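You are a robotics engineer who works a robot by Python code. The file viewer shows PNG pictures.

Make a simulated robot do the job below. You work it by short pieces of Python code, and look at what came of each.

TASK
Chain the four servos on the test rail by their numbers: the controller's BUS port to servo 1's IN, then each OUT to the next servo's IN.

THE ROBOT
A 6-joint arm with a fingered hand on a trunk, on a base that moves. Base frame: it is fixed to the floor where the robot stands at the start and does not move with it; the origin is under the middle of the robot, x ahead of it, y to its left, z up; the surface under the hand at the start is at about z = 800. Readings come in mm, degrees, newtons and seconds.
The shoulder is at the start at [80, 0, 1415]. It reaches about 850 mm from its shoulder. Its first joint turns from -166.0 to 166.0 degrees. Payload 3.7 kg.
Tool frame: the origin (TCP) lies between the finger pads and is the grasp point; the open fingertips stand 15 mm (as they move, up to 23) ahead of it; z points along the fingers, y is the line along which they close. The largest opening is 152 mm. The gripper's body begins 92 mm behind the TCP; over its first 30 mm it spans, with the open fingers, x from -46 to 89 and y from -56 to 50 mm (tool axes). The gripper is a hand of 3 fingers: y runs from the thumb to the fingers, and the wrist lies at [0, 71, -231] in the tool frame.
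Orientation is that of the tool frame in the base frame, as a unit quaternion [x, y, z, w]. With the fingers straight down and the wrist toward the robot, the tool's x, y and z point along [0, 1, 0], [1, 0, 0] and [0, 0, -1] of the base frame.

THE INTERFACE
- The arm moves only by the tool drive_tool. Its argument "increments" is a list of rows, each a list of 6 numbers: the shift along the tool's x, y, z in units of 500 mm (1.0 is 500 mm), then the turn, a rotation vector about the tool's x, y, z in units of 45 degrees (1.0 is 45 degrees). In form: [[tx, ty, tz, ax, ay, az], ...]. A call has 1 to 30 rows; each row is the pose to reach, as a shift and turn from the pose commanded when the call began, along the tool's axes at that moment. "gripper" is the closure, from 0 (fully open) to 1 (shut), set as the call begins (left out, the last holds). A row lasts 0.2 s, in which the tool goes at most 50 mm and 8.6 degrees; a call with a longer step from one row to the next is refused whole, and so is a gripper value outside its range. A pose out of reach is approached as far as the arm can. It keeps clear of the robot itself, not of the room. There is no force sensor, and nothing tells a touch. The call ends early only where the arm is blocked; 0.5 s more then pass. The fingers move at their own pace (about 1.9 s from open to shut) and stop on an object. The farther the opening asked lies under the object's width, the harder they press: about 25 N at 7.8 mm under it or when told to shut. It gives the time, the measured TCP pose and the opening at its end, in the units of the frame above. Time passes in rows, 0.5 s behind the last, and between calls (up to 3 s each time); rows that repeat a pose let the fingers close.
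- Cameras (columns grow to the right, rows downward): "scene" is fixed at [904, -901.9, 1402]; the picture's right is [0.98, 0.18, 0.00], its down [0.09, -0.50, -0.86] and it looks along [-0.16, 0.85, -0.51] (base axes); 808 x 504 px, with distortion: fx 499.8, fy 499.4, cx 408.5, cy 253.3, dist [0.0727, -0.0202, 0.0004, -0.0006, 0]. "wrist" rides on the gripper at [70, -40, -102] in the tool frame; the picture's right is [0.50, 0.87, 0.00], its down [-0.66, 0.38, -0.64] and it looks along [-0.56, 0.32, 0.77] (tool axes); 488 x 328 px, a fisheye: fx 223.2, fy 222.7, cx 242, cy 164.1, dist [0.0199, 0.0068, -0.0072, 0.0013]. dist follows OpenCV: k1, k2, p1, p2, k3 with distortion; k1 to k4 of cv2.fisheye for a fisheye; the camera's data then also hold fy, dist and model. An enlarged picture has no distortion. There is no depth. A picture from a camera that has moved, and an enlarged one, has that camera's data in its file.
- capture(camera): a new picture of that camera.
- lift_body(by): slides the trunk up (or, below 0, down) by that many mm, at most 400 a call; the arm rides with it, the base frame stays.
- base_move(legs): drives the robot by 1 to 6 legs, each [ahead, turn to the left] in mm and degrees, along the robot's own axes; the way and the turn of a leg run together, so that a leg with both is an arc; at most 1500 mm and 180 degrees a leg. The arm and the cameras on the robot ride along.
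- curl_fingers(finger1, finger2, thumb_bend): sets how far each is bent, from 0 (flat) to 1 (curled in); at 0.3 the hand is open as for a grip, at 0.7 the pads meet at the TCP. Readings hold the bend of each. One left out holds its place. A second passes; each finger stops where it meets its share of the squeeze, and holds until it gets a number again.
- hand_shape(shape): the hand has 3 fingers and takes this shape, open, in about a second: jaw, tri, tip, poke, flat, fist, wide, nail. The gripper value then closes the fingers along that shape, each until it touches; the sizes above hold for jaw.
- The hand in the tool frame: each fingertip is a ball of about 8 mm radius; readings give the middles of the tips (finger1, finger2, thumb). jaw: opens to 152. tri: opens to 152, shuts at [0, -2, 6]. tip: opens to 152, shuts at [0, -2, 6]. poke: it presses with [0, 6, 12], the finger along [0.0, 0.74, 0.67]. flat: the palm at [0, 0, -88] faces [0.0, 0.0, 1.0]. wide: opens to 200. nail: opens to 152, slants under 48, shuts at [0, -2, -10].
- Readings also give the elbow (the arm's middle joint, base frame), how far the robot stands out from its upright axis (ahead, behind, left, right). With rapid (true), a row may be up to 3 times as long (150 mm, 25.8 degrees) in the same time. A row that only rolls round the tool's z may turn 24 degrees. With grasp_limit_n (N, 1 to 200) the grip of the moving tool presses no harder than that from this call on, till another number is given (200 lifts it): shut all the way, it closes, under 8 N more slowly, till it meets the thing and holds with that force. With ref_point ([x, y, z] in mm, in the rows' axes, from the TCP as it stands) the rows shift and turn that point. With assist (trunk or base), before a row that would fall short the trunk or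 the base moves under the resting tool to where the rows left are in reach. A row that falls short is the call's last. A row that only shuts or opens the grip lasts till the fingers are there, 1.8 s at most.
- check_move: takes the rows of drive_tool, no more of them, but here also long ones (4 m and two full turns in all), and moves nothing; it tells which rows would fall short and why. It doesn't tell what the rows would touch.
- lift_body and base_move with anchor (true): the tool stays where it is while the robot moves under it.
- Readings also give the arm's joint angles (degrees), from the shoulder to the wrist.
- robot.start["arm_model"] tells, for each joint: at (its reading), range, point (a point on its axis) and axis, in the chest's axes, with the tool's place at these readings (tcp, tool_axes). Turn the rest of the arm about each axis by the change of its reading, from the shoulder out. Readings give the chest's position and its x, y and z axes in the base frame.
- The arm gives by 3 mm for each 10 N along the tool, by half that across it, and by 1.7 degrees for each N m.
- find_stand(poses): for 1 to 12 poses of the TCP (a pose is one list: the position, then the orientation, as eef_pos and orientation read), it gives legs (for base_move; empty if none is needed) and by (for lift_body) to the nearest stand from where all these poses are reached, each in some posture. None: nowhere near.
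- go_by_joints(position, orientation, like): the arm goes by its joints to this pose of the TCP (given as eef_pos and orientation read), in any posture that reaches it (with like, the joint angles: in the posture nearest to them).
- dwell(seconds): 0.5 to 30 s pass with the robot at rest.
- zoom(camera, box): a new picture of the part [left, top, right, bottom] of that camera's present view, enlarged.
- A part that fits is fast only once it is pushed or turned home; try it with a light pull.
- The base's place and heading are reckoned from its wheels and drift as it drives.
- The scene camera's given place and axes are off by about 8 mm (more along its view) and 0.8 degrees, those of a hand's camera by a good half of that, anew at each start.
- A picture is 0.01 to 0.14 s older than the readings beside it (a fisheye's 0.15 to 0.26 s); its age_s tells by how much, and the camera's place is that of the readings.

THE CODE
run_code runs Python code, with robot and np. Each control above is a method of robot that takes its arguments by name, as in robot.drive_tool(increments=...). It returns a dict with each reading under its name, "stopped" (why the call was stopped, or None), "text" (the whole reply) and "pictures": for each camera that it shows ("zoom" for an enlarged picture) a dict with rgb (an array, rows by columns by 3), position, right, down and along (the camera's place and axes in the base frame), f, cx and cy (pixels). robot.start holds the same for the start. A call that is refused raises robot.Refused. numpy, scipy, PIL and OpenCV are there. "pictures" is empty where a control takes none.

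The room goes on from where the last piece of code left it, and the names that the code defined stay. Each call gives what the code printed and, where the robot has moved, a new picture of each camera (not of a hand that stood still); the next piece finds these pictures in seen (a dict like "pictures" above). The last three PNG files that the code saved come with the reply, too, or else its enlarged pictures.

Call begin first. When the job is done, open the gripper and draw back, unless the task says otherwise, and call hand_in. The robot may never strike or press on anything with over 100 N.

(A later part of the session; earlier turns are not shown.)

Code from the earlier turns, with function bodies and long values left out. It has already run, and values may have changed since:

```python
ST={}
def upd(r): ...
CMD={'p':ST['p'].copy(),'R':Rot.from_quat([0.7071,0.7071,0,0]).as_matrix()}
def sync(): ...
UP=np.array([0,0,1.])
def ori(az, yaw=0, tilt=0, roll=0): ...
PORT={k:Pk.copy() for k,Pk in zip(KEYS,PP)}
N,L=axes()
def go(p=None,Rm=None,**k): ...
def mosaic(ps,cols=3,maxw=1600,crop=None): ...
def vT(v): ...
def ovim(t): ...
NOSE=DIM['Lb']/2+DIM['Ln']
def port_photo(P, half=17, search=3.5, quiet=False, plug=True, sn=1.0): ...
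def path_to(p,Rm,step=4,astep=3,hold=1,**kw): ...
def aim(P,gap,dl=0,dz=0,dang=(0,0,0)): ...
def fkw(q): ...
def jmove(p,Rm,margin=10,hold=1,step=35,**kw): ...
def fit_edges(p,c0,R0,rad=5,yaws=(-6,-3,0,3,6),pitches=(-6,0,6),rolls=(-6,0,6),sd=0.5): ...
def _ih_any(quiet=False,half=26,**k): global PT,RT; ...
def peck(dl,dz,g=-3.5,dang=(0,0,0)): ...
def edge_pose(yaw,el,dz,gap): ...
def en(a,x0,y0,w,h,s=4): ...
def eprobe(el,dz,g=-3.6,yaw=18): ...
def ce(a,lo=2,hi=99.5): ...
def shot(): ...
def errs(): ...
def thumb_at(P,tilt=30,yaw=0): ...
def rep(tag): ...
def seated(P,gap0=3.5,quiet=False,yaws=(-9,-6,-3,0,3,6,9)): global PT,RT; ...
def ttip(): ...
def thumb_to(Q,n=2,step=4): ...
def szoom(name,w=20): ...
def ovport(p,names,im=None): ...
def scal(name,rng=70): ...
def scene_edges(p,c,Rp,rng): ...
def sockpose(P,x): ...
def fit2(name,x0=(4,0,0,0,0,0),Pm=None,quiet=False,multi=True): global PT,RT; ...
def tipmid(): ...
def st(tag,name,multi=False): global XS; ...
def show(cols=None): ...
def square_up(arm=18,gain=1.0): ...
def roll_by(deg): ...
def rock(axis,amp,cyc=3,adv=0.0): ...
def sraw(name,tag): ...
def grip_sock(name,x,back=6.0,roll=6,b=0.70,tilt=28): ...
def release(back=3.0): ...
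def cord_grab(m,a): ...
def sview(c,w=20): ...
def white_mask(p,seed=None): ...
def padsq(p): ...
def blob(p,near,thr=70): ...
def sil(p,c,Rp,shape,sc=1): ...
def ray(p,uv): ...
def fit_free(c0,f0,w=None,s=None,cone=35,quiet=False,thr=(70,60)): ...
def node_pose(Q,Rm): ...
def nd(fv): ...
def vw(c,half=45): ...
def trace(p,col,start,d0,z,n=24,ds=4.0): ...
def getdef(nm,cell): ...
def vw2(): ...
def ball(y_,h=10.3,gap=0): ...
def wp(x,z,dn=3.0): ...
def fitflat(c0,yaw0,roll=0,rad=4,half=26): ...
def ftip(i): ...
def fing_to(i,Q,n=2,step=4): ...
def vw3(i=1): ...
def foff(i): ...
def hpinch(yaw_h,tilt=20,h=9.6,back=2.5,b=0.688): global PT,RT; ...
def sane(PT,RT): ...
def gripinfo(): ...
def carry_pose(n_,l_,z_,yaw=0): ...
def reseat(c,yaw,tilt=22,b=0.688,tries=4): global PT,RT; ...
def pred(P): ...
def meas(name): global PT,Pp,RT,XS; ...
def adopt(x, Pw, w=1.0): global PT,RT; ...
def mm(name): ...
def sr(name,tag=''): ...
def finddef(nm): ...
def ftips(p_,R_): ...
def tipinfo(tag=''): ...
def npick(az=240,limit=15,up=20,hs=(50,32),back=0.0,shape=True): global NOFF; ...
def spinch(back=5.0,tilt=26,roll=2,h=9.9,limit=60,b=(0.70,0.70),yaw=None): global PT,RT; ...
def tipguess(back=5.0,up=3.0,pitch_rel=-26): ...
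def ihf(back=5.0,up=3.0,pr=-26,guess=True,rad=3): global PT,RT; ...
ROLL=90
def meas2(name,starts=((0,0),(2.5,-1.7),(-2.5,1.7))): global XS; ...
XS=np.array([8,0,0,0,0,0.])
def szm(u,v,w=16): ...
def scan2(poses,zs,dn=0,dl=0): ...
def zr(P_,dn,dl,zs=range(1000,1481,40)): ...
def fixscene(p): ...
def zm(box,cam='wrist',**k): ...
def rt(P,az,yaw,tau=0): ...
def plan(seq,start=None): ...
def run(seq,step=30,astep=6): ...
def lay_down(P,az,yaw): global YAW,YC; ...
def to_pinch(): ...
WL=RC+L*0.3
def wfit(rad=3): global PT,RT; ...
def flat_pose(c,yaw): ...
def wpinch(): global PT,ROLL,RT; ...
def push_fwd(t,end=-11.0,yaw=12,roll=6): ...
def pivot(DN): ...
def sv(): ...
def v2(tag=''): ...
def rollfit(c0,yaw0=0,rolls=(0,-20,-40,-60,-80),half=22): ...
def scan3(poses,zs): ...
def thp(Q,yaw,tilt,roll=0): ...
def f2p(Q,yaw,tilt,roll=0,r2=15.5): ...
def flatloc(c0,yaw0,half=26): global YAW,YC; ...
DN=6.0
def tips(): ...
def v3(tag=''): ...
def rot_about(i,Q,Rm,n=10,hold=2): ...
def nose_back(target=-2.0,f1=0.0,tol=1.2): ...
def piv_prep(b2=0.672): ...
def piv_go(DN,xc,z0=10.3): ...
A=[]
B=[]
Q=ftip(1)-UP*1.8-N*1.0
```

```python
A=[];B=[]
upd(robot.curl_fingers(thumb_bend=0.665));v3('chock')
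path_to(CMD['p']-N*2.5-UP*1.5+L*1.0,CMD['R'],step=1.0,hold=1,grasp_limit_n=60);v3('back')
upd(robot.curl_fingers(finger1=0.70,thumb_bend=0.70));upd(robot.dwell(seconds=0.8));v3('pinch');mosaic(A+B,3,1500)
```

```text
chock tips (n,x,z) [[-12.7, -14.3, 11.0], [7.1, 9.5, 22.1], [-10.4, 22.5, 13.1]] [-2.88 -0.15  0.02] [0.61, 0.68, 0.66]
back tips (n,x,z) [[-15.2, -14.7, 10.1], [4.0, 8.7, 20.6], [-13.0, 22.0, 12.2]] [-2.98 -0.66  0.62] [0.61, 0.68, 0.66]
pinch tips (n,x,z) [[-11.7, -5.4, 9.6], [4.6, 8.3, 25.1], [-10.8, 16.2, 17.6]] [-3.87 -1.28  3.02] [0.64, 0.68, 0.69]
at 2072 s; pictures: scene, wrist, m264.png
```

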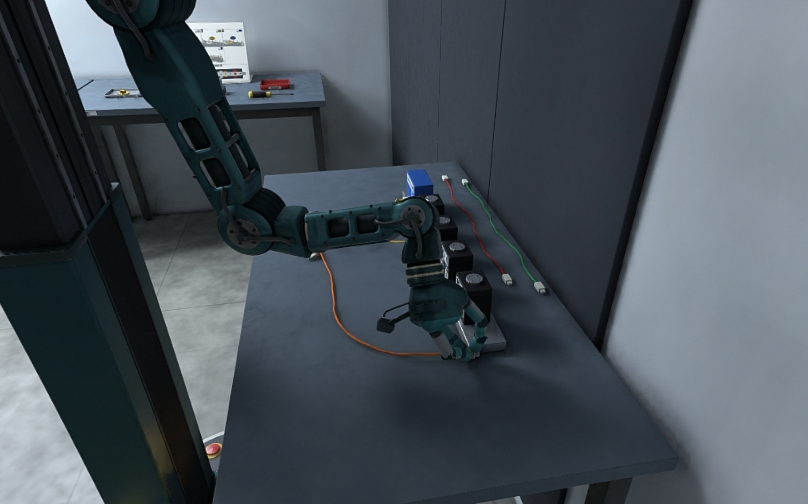

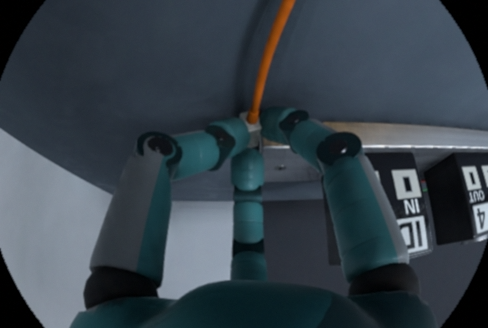

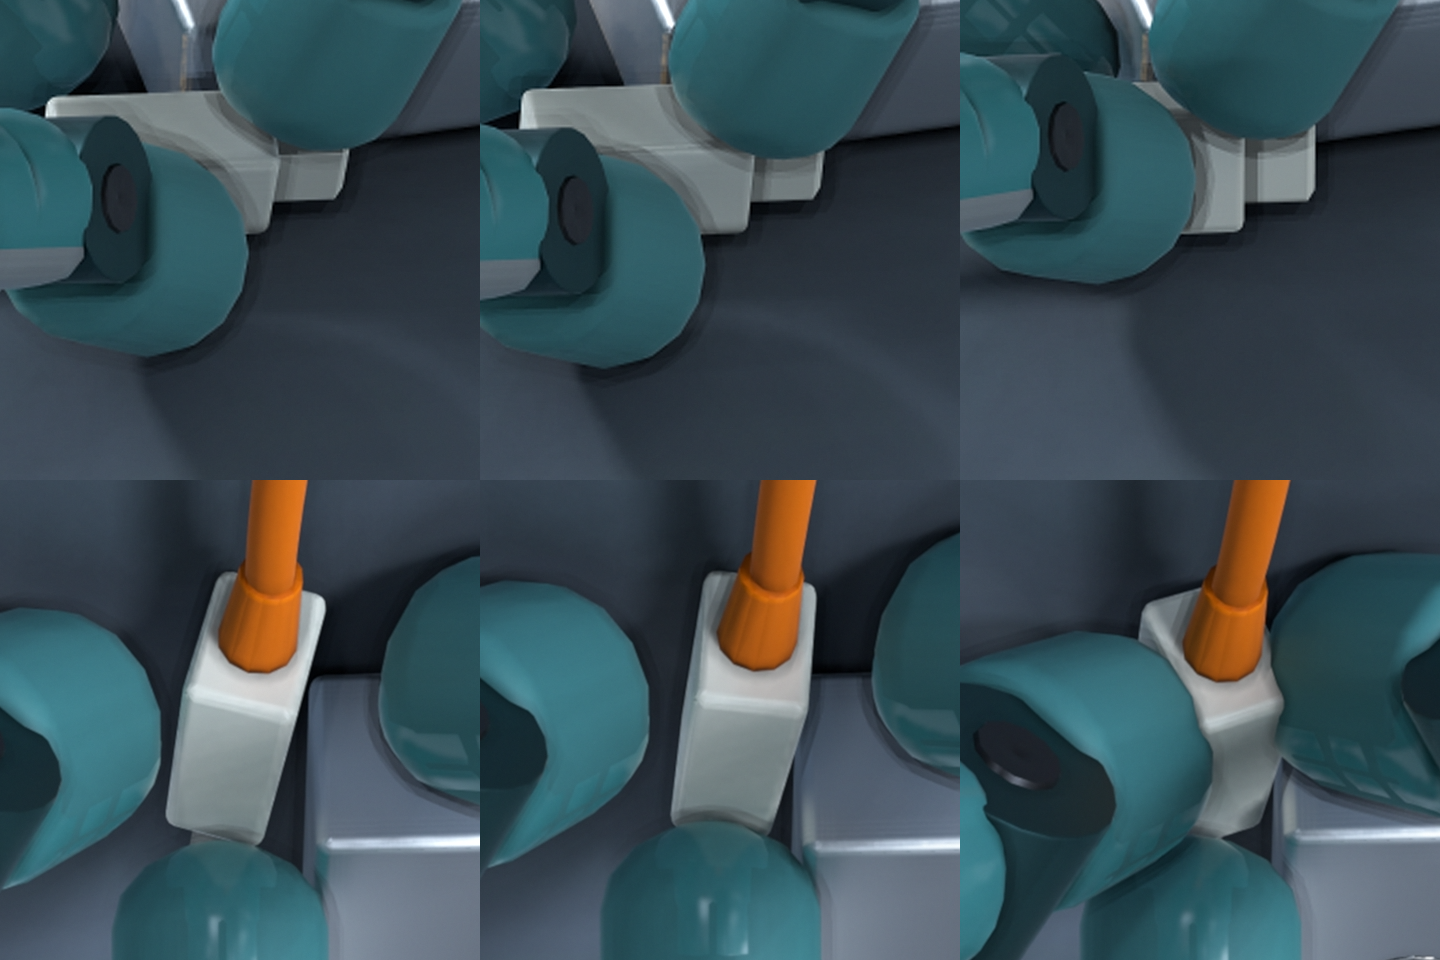

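```python
import inspect
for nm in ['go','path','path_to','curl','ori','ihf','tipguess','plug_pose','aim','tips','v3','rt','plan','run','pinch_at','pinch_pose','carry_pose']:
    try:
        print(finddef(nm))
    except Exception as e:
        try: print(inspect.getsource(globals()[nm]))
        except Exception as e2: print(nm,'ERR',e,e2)
```

```text
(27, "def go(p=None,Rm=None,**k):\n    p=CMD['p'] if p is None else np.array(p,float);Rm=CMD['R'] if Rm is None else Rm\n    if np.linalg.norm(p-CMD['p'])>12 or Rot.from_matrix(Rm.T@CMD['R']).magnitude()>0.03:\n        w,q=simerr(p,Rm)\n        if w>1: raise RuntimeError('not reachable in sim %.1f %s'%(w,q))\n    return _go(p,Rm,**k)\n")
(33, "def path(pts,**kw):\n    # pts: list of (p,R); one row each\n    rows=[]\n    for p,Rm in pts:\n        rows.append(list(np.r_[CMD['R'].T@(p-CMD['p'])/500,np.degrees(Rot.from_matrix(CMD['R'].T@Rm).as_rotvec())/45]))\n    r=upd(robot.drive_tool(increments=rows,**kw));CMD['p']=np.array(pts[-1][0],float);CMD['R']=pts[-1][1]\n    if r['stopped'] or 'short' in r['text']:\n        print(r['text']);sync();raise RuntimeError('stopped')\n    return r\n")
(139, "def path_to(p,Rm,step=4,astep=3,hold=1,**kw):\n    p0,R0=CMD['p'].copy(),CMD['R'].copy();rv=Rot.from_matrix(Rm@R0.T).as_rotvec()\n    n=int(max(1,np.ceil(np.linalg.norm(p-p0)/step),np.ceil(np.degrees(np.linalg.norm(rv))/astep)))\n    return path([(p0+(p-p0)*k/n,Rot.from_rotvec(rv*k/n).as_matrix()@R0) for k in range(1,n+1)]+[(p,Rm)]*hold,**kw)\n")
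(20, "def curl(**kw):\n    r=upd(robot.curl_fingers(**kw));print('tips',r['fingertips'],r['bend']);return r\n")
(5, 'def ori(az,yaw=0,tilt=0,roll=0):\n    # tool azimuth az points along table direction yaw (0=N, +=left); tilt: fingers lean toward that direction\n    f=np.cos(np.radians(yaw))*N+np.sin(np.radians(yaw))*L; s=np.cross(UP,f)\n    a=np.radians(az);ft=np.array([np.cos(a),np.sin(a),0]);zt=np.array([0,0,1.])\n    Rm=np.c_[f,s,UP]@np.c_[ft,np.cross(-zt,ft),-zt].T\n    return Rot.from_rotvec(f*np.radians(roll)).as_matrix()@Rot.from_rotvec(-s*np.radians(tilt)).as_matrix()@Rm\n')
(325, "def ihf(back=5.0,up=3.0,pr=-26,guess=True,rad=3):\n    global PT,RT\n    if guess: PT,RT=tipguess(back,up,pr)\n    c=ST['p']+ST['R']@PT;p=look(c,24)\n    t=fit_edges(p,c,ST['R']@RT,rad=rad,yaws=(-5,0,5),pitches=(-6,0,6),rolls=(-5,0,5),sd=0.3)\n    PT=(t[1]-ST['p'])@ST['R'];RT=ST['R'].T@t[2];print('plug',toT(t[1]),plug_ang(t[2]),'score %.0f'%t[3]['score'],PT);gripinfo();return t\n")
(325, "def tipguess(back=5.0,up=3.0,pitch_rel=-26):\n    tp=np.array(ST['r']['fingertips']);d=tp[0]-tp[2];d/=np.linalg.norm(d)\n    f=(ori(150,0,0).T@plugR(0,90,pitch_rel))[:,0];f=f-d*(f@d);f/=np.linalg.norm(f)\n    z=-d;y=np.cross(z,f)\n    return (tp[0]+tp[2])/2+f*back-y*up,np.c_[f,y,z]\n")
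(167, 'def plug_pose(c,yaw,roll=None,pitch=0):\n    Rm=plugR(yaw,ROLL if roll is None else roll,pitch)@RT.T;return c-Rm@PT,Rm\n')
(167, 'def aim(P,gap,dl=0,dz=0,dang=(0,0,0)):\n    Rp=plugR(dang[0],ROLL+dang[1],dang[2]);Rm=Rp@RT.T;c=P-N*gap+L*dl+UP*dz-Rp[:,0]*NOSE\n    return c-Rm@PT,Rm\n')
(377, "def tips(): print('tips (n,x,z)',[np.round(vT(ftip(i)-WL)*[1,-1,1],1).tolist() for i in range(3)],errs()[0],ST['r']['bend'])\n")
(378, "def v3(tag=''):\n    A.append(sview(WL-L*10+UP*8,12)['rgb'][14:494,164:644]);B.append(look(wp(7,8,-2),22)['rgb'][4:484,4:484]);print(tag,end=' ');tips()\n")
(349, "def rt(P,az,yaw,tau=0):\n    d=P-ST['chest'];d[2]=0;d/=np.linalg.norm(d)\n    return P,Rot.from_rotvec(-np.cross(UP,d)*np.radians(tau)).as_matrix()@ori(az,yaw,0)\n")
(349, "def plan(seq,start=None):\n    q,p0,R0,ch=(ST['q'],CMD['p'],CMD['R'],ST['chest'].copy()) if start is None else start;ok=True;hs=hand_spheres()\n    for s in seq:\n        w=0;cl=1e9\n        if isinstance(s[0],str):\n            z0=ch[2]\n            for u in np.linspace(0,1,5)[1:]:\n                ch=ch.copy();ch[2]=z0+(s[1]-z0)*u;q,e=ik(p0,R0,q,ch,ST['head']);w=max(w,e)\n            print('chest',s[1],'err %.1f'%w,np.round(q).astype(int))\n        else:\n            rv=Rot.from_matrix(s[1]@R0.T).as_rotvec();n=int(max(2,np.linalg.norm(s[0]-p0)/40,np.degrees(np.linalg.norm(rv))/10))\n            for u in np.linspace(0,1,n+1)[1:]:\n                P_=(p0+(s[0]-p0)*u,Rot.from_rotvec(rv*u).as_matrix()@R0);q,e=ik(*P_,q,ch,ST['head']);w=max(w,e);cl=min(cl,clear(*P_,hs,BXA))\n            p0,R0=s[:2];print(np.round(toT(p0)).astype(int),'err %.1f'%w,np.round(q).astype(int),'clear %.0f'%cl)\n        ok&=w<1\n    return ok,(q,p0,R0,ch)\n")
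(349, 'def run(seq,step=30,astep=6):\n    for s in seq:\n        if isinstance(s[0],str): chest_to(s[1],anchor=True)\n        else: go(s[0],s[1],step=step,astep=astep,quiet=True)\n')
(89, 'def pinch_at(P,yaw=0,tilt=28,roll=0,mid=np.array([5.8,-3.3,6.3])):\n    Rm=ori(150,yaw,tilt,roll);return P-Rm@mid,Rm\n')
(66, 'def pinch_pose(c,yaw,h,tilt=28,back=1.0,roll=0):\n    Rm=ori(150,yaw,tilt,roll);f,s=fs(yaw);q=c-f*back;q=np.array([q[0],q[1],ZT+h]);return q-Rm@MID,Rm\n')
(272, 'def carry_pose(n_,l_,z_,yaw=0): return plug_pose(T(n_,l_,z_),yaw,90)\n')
at 2072 s; pictures: none, as the robot has not moved
```

```python
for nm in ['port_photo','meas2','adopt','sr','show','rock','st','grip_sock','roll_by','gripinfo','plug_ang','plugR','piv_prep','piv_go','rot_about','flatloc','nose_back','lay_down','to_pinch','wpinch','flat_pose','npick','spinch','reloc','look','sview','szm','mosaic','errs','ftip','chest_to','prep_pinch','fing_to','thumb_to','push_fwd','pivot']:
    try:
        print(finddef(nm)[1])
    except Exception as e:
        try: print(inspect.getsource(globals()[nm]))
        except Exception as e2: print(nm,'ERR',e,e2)
print(PORT,XS,ROLL,NOSE,DN)
```

```text
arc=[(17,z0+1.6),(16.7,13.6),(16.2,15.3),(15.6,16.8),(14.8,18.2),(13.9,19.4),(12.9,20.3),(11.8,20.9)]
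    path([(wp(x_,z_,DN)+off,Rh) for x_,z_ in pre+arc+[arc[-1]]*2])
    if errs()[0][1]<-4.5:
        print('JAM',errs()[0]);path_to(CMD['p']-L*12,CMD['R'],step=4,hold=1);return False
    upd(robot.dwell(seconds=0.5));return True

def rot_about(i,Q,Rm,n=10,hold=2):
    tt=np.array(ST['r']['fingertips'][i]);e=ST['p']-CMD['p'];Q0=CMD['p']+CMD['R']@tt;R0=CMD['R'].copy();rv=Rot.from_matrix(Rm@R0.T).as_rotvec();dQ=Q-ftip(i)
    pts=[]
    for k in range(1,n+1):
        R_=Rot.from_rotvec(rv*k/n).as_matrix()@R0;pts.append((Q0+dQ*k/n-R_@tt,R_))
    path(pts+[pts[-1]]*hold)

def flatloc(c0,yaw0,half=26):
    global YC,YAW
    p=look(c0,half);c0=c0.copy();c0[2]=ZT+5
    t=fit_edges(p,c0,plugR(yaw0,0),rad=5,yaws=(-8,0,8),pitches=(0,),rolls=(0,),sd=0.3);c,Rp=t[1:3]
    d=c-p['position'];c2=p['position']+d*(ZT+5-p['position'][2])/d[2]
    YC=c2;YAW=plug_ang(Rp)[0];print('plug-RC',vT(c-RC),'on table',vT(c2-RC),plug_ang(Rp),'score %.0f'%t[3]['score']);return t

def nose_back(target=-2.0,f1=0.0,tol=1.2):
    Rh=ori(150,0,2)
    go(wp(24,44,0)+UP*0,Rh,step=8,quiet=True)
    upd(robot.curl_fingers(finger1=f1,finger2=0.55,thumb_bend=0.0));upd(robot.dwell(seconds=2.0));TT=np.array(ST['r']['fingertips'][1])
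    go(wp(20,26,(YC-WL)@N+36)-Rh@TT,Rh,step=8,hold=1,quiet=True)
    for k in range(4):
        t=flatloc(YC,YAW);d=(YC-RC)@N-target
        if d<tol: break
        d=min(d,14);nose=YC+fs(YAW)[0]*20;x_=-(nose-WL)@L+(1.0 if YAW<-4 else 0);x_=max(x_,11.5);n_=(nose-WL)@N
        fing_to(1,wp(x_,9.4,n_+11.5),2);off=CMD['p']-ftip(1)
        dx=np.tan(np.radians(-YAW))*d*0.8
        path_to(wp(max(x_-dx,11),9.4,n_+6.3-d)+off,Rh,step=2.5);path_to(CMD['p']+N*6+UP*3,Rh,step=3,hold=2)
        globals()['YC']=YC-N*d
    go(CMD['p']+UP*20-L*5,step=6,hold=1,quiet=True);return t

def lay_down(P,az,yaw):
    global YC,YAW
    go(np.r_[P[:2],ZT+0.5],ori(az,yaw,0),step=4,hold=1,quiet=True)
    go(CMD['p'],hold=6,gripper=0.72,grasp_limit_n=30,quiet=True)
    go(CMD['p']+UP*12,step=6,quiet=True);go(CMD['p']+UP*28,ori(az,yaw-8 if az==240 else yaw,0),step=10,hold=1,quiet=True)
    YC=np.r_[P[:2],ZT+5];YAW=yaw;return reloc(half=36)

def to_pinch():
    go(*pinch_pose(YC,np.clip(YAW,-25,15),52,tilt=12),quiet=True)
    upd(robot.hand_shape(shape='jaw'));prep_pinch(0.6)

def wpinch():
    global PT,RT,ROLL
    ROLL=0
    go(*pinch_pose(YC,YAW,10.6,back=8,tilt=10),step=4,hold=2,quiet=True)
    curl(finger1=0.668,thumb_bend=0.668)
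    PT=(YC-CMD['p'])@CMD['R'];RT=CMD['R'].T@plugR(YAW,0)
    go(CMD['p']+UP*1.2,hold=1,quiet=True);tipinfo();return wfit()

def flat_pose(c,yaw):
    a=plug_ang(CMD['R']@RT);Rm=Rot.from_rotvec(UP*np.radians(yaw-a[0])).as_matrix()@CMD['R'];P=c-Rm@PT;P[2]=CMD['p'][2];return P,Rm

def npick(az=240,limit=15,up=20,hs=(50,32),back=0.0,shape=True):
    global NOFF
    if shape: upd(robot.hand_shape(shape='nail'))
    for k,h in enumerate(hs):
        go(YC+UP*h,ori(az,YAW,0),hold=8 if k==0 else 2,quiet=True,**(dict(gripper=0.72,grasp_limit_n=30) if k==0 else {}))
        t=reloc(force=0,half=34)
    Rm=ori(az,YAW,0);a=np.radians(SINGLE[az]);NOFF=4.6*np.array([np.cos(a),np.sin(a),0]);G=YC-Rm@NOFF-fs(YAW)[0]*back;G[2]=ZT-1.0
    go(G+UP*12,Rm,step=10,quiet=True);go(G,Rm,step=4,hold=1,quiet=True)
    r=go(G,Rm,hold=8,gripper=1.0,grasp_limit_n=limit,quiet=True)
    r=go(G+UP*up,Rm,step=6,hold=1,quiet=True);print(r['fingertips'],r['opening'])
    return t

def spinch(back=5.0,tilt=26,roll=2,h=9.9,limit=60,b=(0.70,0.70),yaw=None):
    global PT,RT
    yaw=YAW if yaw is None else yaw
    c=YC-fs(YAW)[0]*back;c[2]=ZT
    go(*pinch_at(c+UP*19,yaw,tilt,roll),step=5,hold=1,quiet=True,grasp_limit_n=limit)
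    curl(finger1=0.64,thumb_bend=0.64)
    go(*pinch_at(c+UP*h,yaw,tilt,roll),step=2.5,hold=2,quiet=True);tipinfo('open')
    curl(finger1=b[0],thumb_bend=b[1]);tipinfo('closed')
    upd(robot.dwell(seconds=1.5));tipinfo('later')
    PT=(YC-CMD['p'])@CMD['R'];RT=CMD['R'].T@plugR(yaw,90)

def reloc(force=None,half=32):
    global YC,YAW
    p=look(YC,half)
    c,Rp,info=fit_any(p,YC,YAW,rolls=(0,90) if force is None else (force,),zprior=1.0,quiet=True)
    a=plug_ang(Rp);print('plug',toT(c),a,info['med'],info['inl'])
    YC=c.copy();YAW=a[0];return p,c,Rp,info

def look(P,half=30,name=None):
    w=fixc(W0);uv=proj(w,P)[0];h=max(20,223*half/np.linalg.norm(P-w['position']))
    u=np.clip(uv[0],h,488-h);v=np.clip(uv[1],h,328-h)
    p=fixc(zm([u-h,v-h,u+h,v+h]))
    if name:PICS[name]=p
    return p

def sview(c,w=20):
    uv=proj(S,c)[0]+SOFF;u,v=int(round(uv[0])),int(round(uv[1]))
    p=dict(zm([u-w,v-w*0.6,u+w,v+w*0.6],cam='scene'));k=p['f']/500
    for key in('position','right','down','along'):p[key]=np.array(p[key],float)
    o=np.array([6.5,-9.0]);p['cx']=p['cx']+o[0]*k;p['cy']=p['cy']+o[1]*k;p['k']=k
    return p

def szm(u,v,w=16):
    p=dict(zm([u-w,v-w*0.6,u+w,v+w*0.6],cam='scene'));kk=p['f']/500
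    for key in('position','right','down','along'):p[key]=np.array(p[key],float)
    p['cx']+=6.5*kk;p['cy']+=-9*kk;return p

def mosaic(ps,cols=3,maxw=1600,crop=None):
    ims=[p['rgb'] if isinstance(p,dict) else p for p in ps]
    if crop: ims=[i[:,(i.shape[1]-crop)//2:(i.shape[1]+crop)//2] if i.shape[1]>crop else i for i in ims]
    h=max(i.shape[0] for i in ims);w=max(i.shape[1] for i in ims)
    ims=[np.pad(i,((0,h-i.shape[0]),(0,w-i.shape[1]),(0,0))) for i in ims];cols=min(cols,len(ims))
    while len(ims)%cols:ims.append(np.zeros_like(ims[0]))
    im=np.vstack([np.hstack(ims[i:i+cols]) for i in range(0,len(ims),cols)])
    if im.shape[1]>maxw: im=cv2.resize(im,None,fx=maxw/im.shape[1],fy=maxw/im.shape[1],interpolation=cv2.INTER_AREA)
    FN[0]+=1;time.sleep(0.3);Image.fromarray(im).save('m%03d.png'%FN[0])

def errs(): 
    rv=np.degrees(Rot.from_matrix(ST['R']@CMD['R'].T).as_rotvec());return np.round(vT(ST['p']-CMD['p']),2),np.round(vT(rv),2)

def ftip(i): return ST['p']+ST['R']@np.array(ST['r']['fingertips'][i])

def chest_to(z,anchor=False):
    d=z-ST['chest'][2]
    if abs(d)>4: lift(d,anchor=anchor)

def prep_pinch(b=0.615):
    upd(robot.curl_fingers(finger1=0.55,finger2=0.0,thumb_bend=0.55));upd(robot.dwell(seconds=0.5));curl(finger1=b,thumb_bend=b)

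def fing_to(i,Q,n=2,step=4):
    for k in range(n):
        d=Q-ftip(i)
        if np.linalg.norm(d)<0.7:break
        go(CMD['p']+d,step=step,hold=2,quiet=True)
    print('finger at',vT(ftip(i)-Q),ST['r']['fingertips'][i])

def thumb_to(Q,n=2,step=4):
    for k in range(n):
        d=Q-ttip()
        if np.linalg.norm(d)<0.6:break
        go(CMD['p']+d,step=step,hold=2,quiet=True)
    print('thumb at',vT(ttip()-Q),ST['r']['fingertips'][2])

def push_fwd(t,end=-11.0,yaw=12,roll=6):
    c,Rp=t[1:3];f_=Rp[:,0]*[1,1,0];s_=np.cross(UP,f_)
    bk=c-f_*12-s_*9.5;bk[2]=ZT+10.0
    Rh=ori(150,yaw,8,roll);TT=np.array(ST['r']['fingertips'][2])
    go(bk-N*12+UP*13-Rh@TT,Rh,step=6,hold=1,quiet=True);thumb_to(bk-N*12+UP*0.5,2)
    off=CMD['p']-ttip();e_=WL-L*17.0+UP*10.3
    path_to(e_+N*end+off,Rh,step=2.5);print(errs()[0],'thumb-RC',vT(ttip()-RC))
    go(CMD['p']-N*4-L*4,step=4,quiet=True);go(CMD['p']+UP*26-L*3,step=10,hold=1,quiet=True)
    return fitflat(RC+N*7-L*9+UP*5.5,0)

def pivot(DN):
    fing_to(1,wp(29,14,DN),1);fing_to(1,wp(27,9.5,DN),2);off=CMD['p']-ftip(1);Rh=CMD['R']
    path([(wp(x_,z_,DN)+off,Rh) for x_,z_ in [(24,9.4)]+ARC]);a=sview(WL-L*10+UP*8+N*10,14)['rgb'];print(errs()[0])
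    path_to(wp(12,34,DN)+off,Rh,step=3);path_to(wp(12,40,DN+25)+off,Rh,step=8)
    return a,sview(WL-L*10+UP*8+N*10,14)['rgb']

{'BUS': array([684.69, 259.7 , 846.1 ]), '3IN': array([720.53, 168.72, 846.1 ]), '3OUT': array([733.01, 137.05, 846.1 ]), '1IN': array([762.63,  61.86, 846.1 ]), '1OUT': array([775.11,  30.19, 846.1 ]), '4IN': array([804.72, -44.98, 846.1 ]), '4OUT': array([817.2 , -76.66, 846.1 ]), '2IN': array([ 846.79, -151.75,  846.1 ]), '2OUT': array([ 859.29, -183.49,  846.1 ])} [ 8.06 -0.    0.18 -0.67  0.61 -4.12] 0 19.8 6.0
at 2072 s; pictures: none, as the robot has not moved
```

```python
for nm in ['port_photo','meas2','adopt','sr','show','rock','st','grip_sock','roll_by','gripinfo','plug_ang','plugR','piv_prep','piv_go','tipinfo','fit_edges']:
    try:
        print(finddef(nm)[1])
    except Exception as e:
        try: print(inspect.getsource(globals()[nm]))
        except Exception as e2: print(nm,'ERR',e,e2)
```

```text
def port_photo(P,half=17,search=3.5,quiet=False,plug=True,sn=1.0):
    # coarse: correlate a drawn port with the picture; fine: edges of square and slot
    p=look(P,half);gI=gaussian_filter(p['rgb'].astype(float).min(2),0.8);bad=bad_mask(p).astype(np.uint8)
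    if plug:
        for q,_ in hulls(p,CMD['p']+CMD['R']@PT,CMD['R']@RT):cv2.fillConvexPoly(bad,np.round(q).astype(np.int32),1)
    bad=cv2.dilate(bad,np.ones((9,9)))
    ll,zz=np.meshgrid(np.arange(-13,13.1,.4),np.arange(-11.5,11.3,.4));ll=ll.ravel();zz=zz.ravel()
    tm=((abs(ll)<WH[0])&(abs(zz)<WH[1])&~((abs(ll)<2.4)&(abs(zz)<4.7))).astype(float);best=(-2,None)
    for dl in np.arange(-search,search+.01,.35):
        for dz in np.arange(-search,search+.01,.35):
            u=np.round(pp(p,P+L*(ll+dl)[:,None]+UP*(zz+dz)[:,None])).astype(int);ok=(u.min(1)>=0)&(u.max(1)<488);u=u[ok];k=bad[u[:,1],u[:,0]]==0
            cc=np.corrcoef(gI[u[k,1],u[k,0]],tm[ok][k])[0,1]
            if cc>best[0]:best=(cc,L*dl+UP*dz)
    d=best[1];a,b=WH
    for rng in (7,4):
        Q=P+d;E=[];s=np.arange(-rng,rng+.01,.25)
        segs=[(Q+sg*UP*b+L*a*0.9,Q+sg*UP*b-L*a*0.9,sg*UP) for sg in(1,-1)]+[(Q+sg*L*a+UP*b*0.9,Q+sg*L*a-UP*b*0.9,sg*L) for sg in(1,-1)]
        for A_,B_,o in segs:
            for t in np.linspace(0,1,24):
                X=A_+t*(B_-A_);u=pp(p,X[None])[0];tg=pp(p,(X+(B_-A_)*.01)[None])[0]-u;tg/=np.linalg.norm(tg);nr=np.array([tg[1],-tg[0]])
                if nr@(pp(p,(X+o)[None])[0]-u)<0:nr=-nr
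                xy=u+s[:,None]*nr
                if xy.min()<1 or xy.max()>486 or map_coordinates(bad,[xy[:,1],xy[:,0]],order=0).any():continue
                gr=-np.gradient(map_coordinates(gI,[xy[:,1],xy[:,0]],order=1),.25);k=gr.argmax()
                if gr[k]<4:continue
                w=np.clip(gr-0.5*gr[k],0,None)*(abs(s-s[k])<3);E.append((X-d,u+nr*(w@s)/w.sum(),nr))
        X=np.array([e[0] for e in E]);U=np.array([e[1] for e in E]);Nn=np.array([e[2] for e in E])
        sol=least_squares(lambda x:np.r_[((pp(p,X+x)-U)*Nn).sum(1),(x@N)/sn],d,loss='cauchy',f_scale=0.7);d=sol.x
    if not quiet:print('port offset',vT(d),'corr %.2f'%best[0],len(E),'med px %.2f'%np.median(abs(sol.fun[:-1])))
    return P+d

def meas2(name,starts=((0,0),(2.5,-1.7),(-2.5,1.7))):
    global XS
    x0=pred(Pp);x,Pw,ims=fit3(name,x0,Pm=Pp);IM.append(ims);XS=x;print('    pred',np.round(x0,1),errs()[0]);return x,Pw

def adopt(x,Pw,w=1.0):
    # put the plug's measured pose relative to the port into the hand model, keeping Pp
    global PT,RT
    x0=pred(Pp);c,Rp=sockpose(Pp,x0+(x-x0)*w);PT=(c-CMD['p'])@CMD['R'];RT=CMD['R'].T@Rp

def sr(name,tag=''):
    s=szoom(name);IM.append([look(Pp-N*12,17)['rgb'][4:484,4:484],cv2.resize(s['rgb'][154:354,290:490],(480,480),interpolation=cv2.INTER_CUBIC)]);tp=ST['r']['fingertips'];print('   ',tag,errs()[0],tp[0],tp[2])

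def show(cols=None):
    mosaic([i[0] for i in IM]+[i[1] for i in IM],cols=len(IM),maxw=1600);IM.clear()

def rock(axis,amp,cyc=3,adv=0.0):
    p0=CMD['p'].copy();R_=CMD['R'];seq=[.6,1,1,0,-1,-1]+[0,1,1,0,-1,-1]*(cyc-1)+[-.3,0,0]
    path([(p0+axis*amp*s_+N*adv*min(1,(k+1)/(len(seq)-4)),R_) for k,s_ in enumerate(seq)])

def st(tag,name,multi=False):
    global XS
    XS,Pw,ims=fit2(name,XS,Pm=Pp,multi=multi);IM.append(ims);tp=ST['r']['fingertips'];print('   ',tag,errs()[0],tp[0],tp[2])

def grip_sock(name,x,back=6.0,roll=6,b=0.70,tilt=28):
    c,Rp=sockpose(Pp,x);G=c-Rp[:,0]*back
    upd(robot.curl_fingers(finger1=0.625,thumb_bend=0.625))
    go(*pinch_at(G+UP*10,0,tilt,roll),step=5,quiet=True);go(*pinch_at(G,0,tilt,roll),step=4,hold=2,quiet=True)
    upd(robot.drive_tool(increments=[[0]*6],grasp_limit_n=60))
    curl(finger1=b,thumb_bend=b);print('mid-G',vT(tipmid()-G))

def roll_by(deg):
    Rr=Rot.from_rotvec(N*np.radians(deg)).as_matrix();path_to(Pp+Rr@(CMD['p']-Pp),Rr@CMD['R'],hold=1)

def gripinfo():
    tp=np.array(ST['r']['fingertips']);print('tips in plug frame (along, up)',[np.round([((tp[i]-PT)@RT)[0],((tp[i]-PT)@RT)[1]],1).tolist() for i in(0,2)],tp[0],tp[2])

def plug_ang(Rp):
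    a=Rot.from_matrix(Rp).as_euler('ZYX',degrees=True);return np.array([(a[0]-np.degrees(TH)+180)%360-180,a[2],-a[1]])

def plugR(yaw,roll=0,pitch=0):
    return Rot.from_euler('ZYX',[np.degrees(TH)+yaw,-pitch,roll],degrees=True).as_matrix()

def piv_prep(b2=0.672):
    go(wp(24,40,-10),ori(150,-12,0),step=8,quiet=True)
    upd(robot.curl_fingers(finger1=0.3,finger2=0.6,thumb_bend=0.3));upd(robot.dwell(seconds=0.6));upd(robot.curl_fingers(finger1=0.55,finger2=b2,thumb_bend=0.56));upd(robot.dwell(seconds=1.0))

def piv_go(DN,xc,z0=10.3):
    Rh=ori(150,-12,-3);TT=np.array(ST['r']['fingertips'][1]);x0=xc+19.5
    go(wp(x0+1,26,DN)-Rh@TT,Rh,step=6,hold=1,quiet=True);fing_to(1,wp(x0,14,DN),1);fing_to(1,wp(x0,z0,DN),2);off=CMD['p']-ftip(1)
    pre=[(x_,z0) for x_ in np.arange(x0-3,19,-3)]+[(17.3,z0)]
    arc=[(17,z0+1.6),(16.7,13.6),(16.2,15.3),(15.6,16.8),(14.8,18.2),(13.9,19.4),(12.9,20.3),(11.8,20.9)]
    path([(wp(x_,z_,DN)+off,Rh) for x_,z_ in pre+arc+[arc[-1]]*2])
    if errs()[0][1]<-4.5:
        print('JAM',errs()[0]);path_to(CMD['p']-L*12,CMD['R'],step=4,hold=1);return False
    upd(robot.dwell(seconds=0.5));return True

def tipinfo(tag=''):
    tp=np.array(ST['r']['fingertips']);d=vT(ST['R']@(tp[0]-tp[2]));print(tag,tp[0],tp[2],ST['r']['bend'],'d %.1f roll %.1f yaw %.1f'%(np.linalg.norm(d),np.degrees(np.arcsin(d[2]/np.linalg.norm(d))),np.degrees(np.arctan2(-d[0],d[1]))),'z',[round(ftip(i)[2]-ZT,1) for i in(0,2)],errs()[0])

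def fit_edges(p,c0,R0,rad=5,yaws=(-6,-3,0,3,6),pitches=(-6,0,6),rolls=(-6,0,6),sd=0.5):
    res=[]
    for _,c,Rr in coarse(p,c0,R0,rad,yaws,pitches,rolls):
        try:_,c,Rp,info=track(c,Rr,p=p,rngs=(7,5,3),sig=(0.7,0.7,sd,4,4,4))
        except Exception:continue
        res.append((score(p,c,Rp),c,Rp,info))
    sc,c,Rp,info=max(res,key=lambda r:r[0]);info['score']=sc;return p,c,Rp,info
at 2072 s; pictures: none, as the robot has not moved
```

```python
A=[];B=[]
v3('before')
upd(robot.curl_fingers(finger2=0.5));upd(robot.dwell(seconds=0.5));v3('f2 .5')
upd(robot.curl_fingers(finger2=0.0));upd(robot.dwell(seconds=0.8));v3('f2 0')
mosaic(A+B,cols=3)
tipinfo()
```

```text
before tips (n,x,z) [[-11.7, -5.4, 9.6], [4.6, 8.3, 25.1], [-10.8, 16.2, 17.6]] [-3.87 -1.28  3.02] [0.64, 0.68, 0.69]
f2 .5 tips (n,x,z) [[-10.2, -4.9, 9.2], [33.4, 11.1, 37.2], [-9.1, 16.1, 13.3]] [-2.43 -0.34  1.52] [0.65, 0.51, 0.7]
f2 0 tips (n,x,z) [[-9.4, -4.9, 10.1], [78.8, 12.6, 71.5], [-10.6, 15.2, 17.0]] [-2.26 -0.73  1.72] [0.65, 0.17, 0.68]
 [12.8  7.7  9.7] [ 0.1 -8.3  3.6] [0.65, 0.17, 0.68] d 21.3 roll -18.6 yaw -3.4 z [np.float64(10.1), np.float64(17.0)] [-2.26 -0.73  1.72]
at 2076 s; pictures: scene, wrist, m265.png
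```

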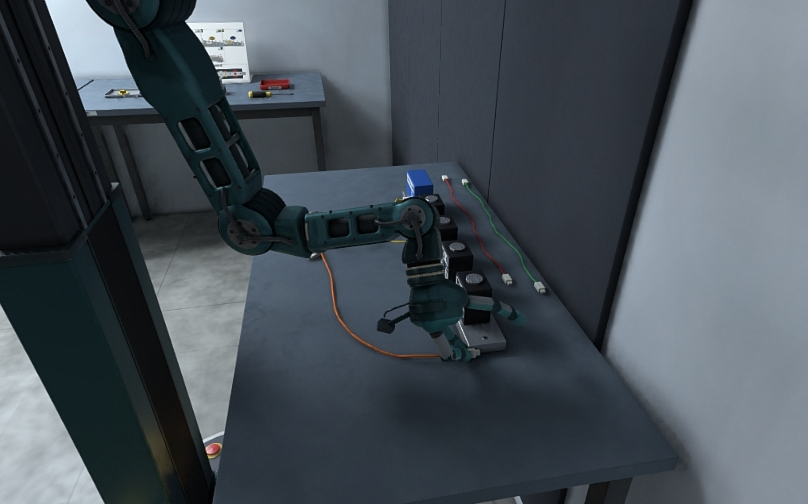

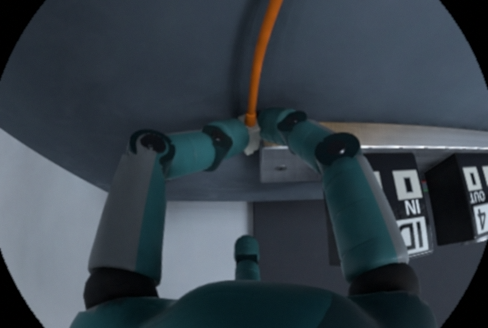

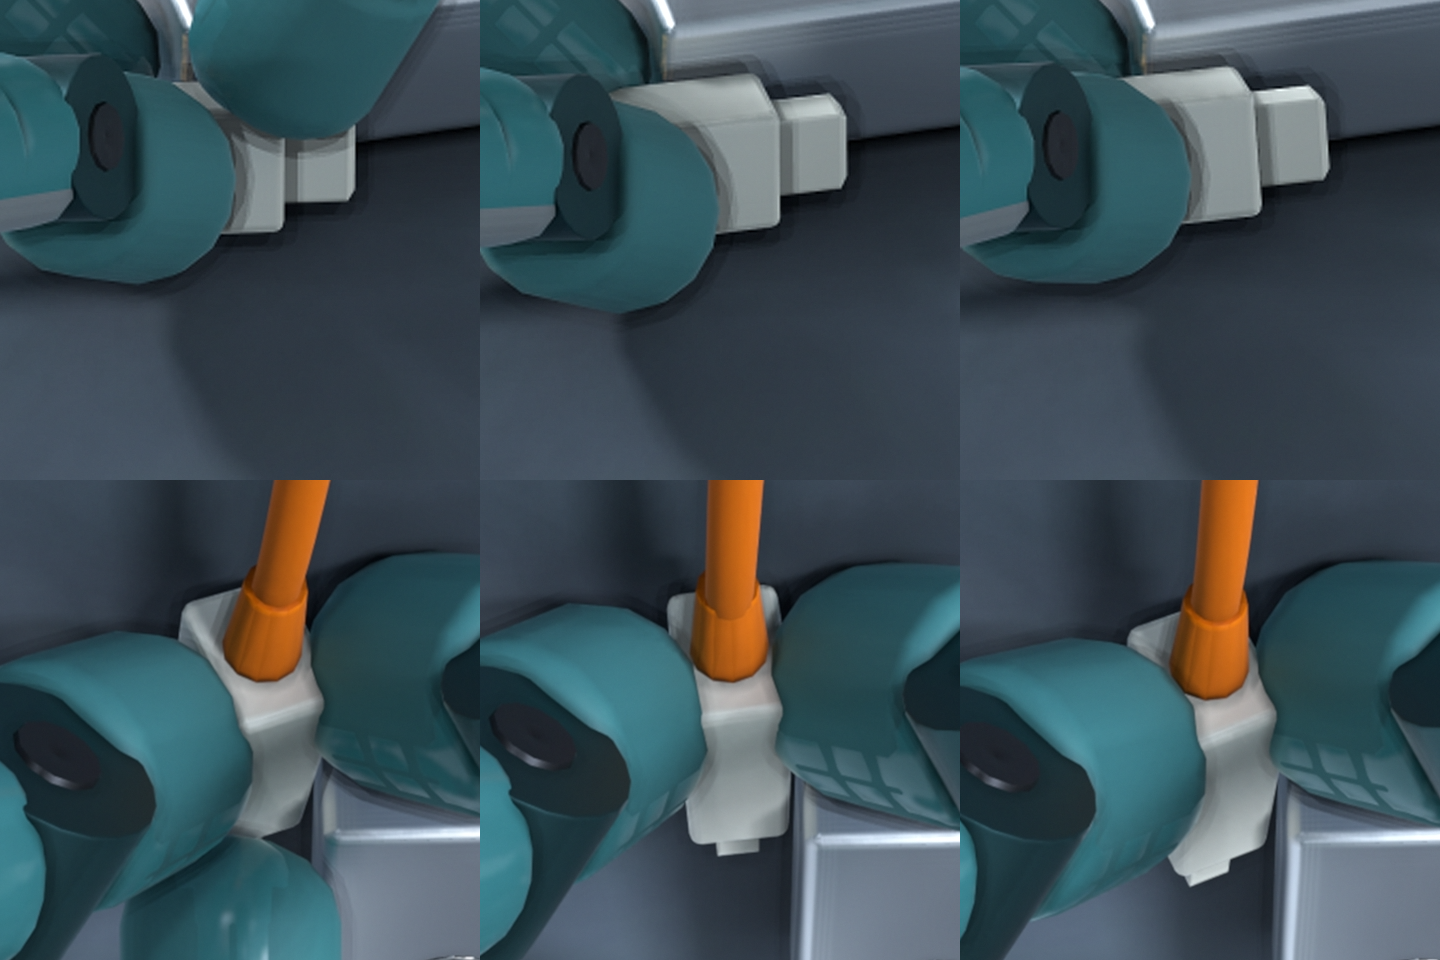

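```python
ROLL=90
path_to(CMD['p']-N*8-L*1.0,CMD['R'],step=2,hold=1)
path_to(CMD['p']-N*25-L*4+UP*3,CMD['R'],step=4,hold=2)
upd(robot.dwell(seconds=0.8));tipinfo()
t=ihf()
mosaic([ovim(t[0],t[1],t[2]) if False else t[0]['rgb'],sview(t[1],14)['rgb']],cols=2)
print(finddef('ovim')[1])
```

```text
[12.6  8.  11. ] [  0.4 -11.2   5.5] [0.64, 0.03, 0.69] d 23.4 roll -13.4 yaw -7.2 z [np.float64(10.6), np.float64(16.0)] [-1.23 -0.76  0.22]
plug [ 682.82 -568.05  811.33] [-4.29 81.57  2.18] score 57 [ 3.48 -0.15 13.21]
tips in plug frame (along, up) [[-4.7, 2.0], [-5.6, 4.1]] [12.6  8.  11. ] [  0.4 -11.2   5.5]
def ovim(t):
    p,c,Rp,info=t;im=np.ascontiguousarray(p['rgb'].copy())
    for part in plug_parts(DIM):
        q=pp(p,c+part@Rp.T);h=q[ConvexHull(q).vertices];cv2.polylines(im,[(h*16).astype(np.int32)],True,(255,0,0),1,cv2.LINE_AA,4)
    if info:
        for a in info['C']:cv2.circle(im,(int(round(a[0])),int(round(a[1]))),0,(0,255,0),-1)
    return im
at 2080 s; pictures: scene, wrist, m266.png
```

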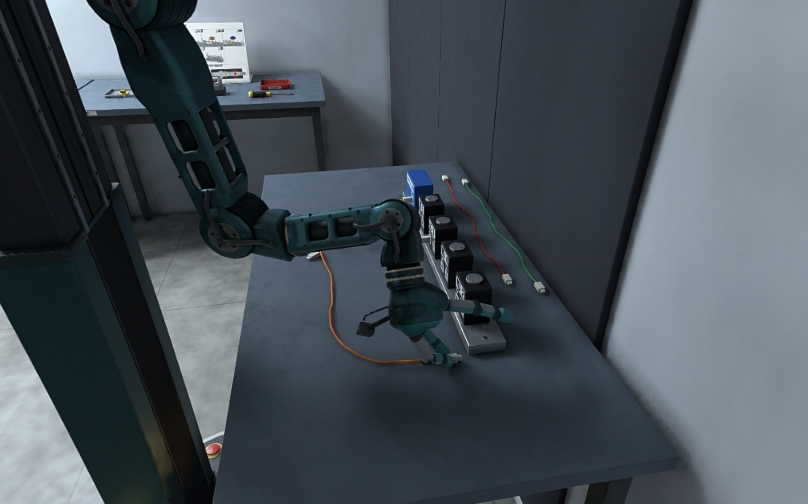

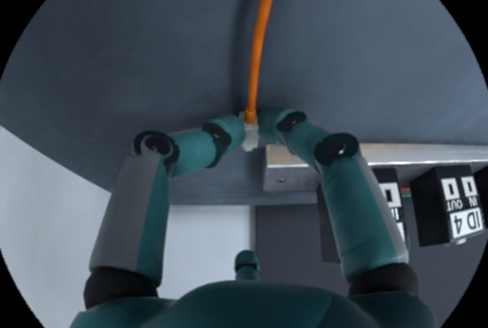

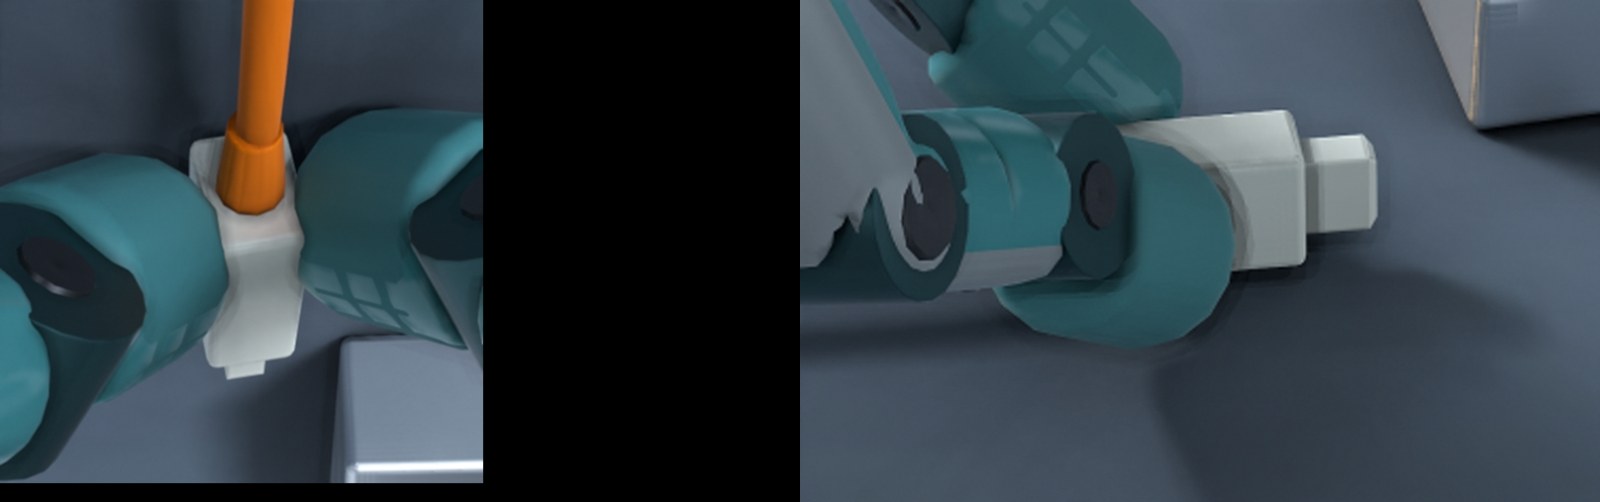

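```python
for k in range(3):
    upd(robot.dwell(seconds=1.0));tipinfo()
print(ST['chest'],ST['q'])
for ch in (1420,1440,1460):
    seq=[carry_pose(660,-565,825),('c',ch),carry_pose(660,-500,840),carry_pose(660,-380,846),carry_pose(665,-258,846),carry_pose(708,-258,846)]
    print(plan(seq)[0])
```

```text
[12.6  8.  11. ] [-0.5 -9.3  7.1] [0.64, 0.03, 0.7] d 22.0 roll -12.5 yaw -1.4 z [np.float64(10.6), np.float64(15.4)] [-1.23 -0.76  0.22]
 [12.6  8.  11. ] [-0.5 -9.3  7.1] [0.64, 0.03, 0.7] d 22.0 roll -12.5 yaw -1.4 z [np.float64(10.6), np.float64(15.4)] [-1.27 -0.85  0.22]
 [12.6  8.  11. ] [-0.5 -9.3  7.1] [0.64, 0.03, 0.7] d 22.0 roll -12.5 yaw -1.4 z [np.float64(10.6), np.float64(15.4)] [-1.27 -0.85  0.22]
[ 362.3 -285.4 1360. ] [ 19.    3.7   0.   99.  -31.3 -88.3 -70.6]
[ 657 -569  838] err 0.0 [ 27   4   0 104 -21 -93 -84] clear 40
chest 1420 err 0.0 [ 27   3   0  91 -22 -81 -79]
[ 657 -504  853] err 0.0 [ 15  -1   0  99 -24 -89 -70] clear -1
[ 657 -384  859] err 0.0 [  -8   -2    0  102  -26 -100  -50] clear 1
[ 662 -262  859] err 0.0 [ -29    6    0   93  -25 -108  -30] clear 5
[ 705 -262  859] err 0.0 [ -26   13    0   84  -25 -104  -32] clear 6
True
[ 657 -569  838] err 0.0 [ 27   4   0 104 -21 -93 -84] clear 40
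chest 1440 err 0.0 [ 27   4   0  87 -22 -77 -77]
[ 657 -504  853] err 0.0 [ 15   0   0  95 -24 -85 -68] clear -1
[ 657 -384  859] err 0.0 [ -8  -2   0  97 -26 -96 -48] clear 1
[ 662 -262  859] err 0.0 [ -29    6    0   88  -24 -104  -28] clear 5
[ 705 -262  859] err 0.0 [ -26   13    0   79  -24 -100  -30] clear 6
True
[ 657 -569  838] err 0.0 [ 27   4   0 104 -21 -93 -84] clear 40
chest 1460 err 0.0 [ 27   4   0  81 -22 -73 -76]
[ 657 -504  853] err 0.0 [ 15   0   0  90 -24 -81 -67] clear -1
[ 657 -384  859] err 0.0 [ -8  -1   0  93 -26 -92 -46] clear 1
[ 662 -262  859] err 0.0 [ -29    6    0   84  -24 -100  -26] clear 5
[ 705 -262  859] err 0.0 [-26  13   0  74 -24 -96 -28] clear 6
True
at 2083 s; pictures: scene, wrist
```

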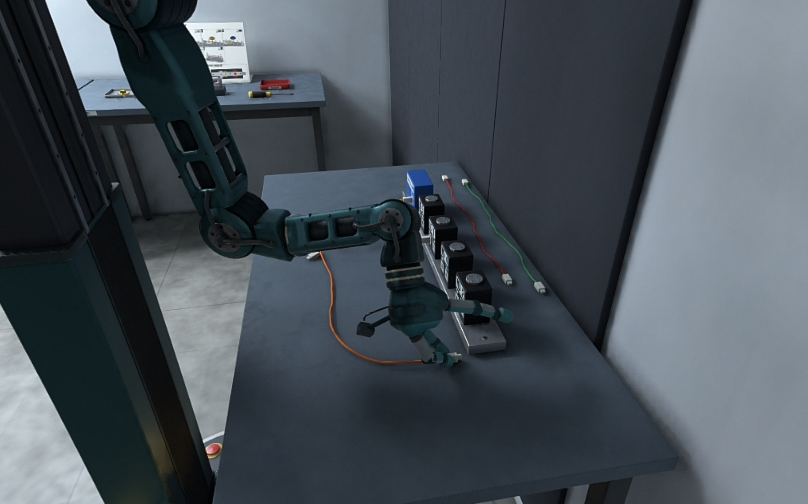

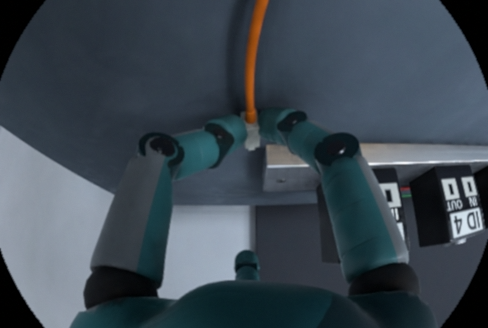

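```python
t=ihf();o1=ovim(t)
seq=[carry_pose(660,-567,825),('c',1440),carry_pose(650,-567,856),carry_pose(650,-470,856),carry_pose(650,-370,856),carry_pose(655,-275,852)]
ok,_=plan(seq)
if ok:
    run(seq,step=14,astep=4);upd(robot.dwell(seconds=0.8));tipinfo();t=ihf();mosaic([o1,ovim(t)],cols=2)
```

```text
plug [ 684.08 -567.18  811.22] [-0.86 82.2  -1.68] score 58 [ 3.08  1.26 13.87]
tips in plug frame (along, up) [[-5.3, 1.6], [-5.6, 3.4]] [12.6  8.  11. ] [-0.5 -9.3  7.1]
[ 655 -571  838] err 0.0 [ 27   2   0 106 -21 -91 -79] clear 41
chest 1440 err 0.0 [ 27   1   0  88 -22 -75 -72]
[ 645 -571  869] err 0.0 [ 28  -1   0  97 -22 -81 -76] clear 62
[ 645 -474  869] err 0.0 [  9  -6   0 103 -25 -89 -59] clear 21
[ 645 -374  869] err 0.0 [-13  -5   0 102 -27 -98 -39] clear 21
[ 650 -279  865] err 0.0 [ -30    2    0   94  -26 -104  -23] clear 17
tcp(T) [ 651.74 -570.77  838.  ] err [-3.25  0.41  0.31] 0.32 deg q [ 27.1   1.    0.   88.8 -22.2 -74.6 -72.8] open 7.2
chest [ 362.5 -285.8 1440.3]
 [14.5  7.2 11.8] [-0.5 -9.3  7.1] [0.64, 0.03, 0.7] d 22.8 roll -8.3 yaw 2.9 z [np.float64(51.6), np.float64(54.9)] [-4.33 -0.93  0.41]
plug [ 650.51 -276.05  853.29] [ 2.33 88.7   2.39] score 56 [ 2.79  1.32 13.04]
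tips in plug frame (along, up) [[-6.1, -0.3], [-5.7, 2.5]] [14.5  7.2 11.8] [-0.5 -9.3  7.1]
at 2094 s; pictures: scene, wrist, m267.png
```

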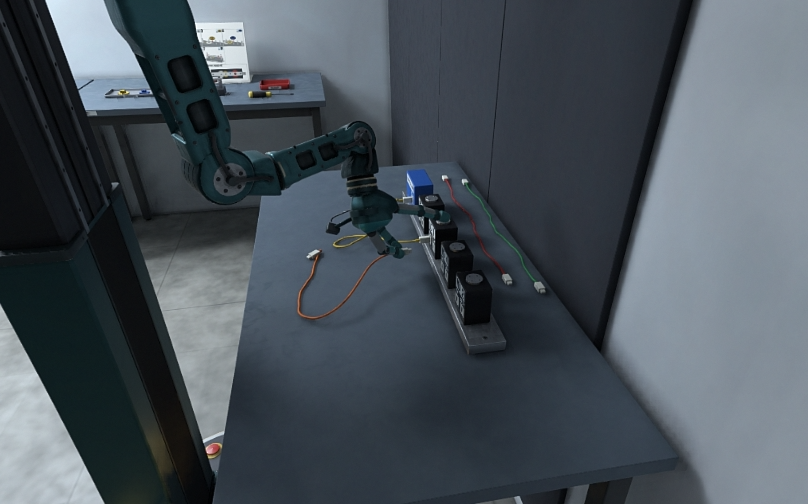

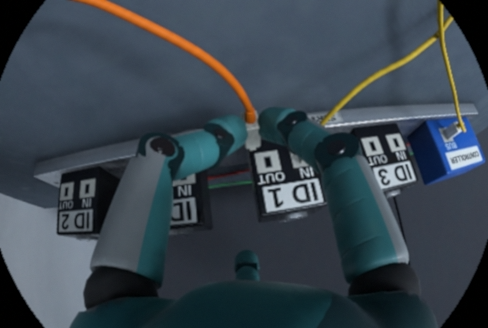

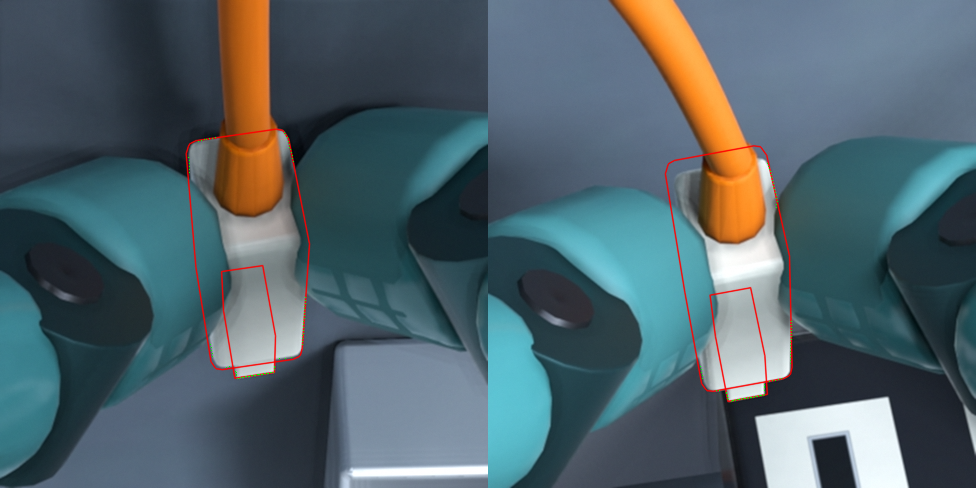

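```python
name='1OUT';IM=[]
sync()
go(*aim(PORT[name],26),step=6,hold=2,quiet=True);upd(robot.dwell(seconds=0.6));t=ihf();print(errs())
Pp=port_photo(PORT[name])
go(*aim(Pp,16),step=4,hold=2,quiet=True);upd(robot.dwell(seconds=0.6))
x,Pw=meas2(name);show()
print(finddef('sync')[1]);print(finddef('fit3')[1]);print(finddef('pred')[1]);print(finddef('sockpose')[1])
```

```text
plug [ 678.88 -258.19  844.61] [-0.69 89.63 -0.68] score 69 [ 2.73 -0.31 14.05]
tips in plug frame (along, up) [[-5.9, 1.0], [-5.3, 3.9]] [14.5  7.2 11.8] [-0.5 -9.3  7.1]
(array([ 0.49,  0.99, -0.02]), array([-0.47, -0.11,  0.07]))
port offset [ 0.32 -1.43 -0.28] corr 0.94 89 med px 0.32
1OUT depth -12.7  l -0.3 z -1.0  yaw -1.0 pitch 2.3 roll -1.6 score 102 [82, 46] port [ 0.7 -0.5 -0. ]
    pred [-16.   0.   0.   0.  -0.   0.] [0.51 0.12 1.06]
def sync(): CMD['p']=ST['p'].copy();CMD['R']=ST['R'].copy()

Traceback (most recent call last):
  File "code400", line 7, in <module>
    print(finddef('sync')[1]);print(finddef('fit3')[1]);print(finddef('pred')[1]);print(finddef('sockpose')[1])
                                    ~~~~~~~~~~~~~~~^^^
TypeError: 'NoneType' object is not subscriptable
at 2098 s; pictures: scene, wrist, m268.png
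```

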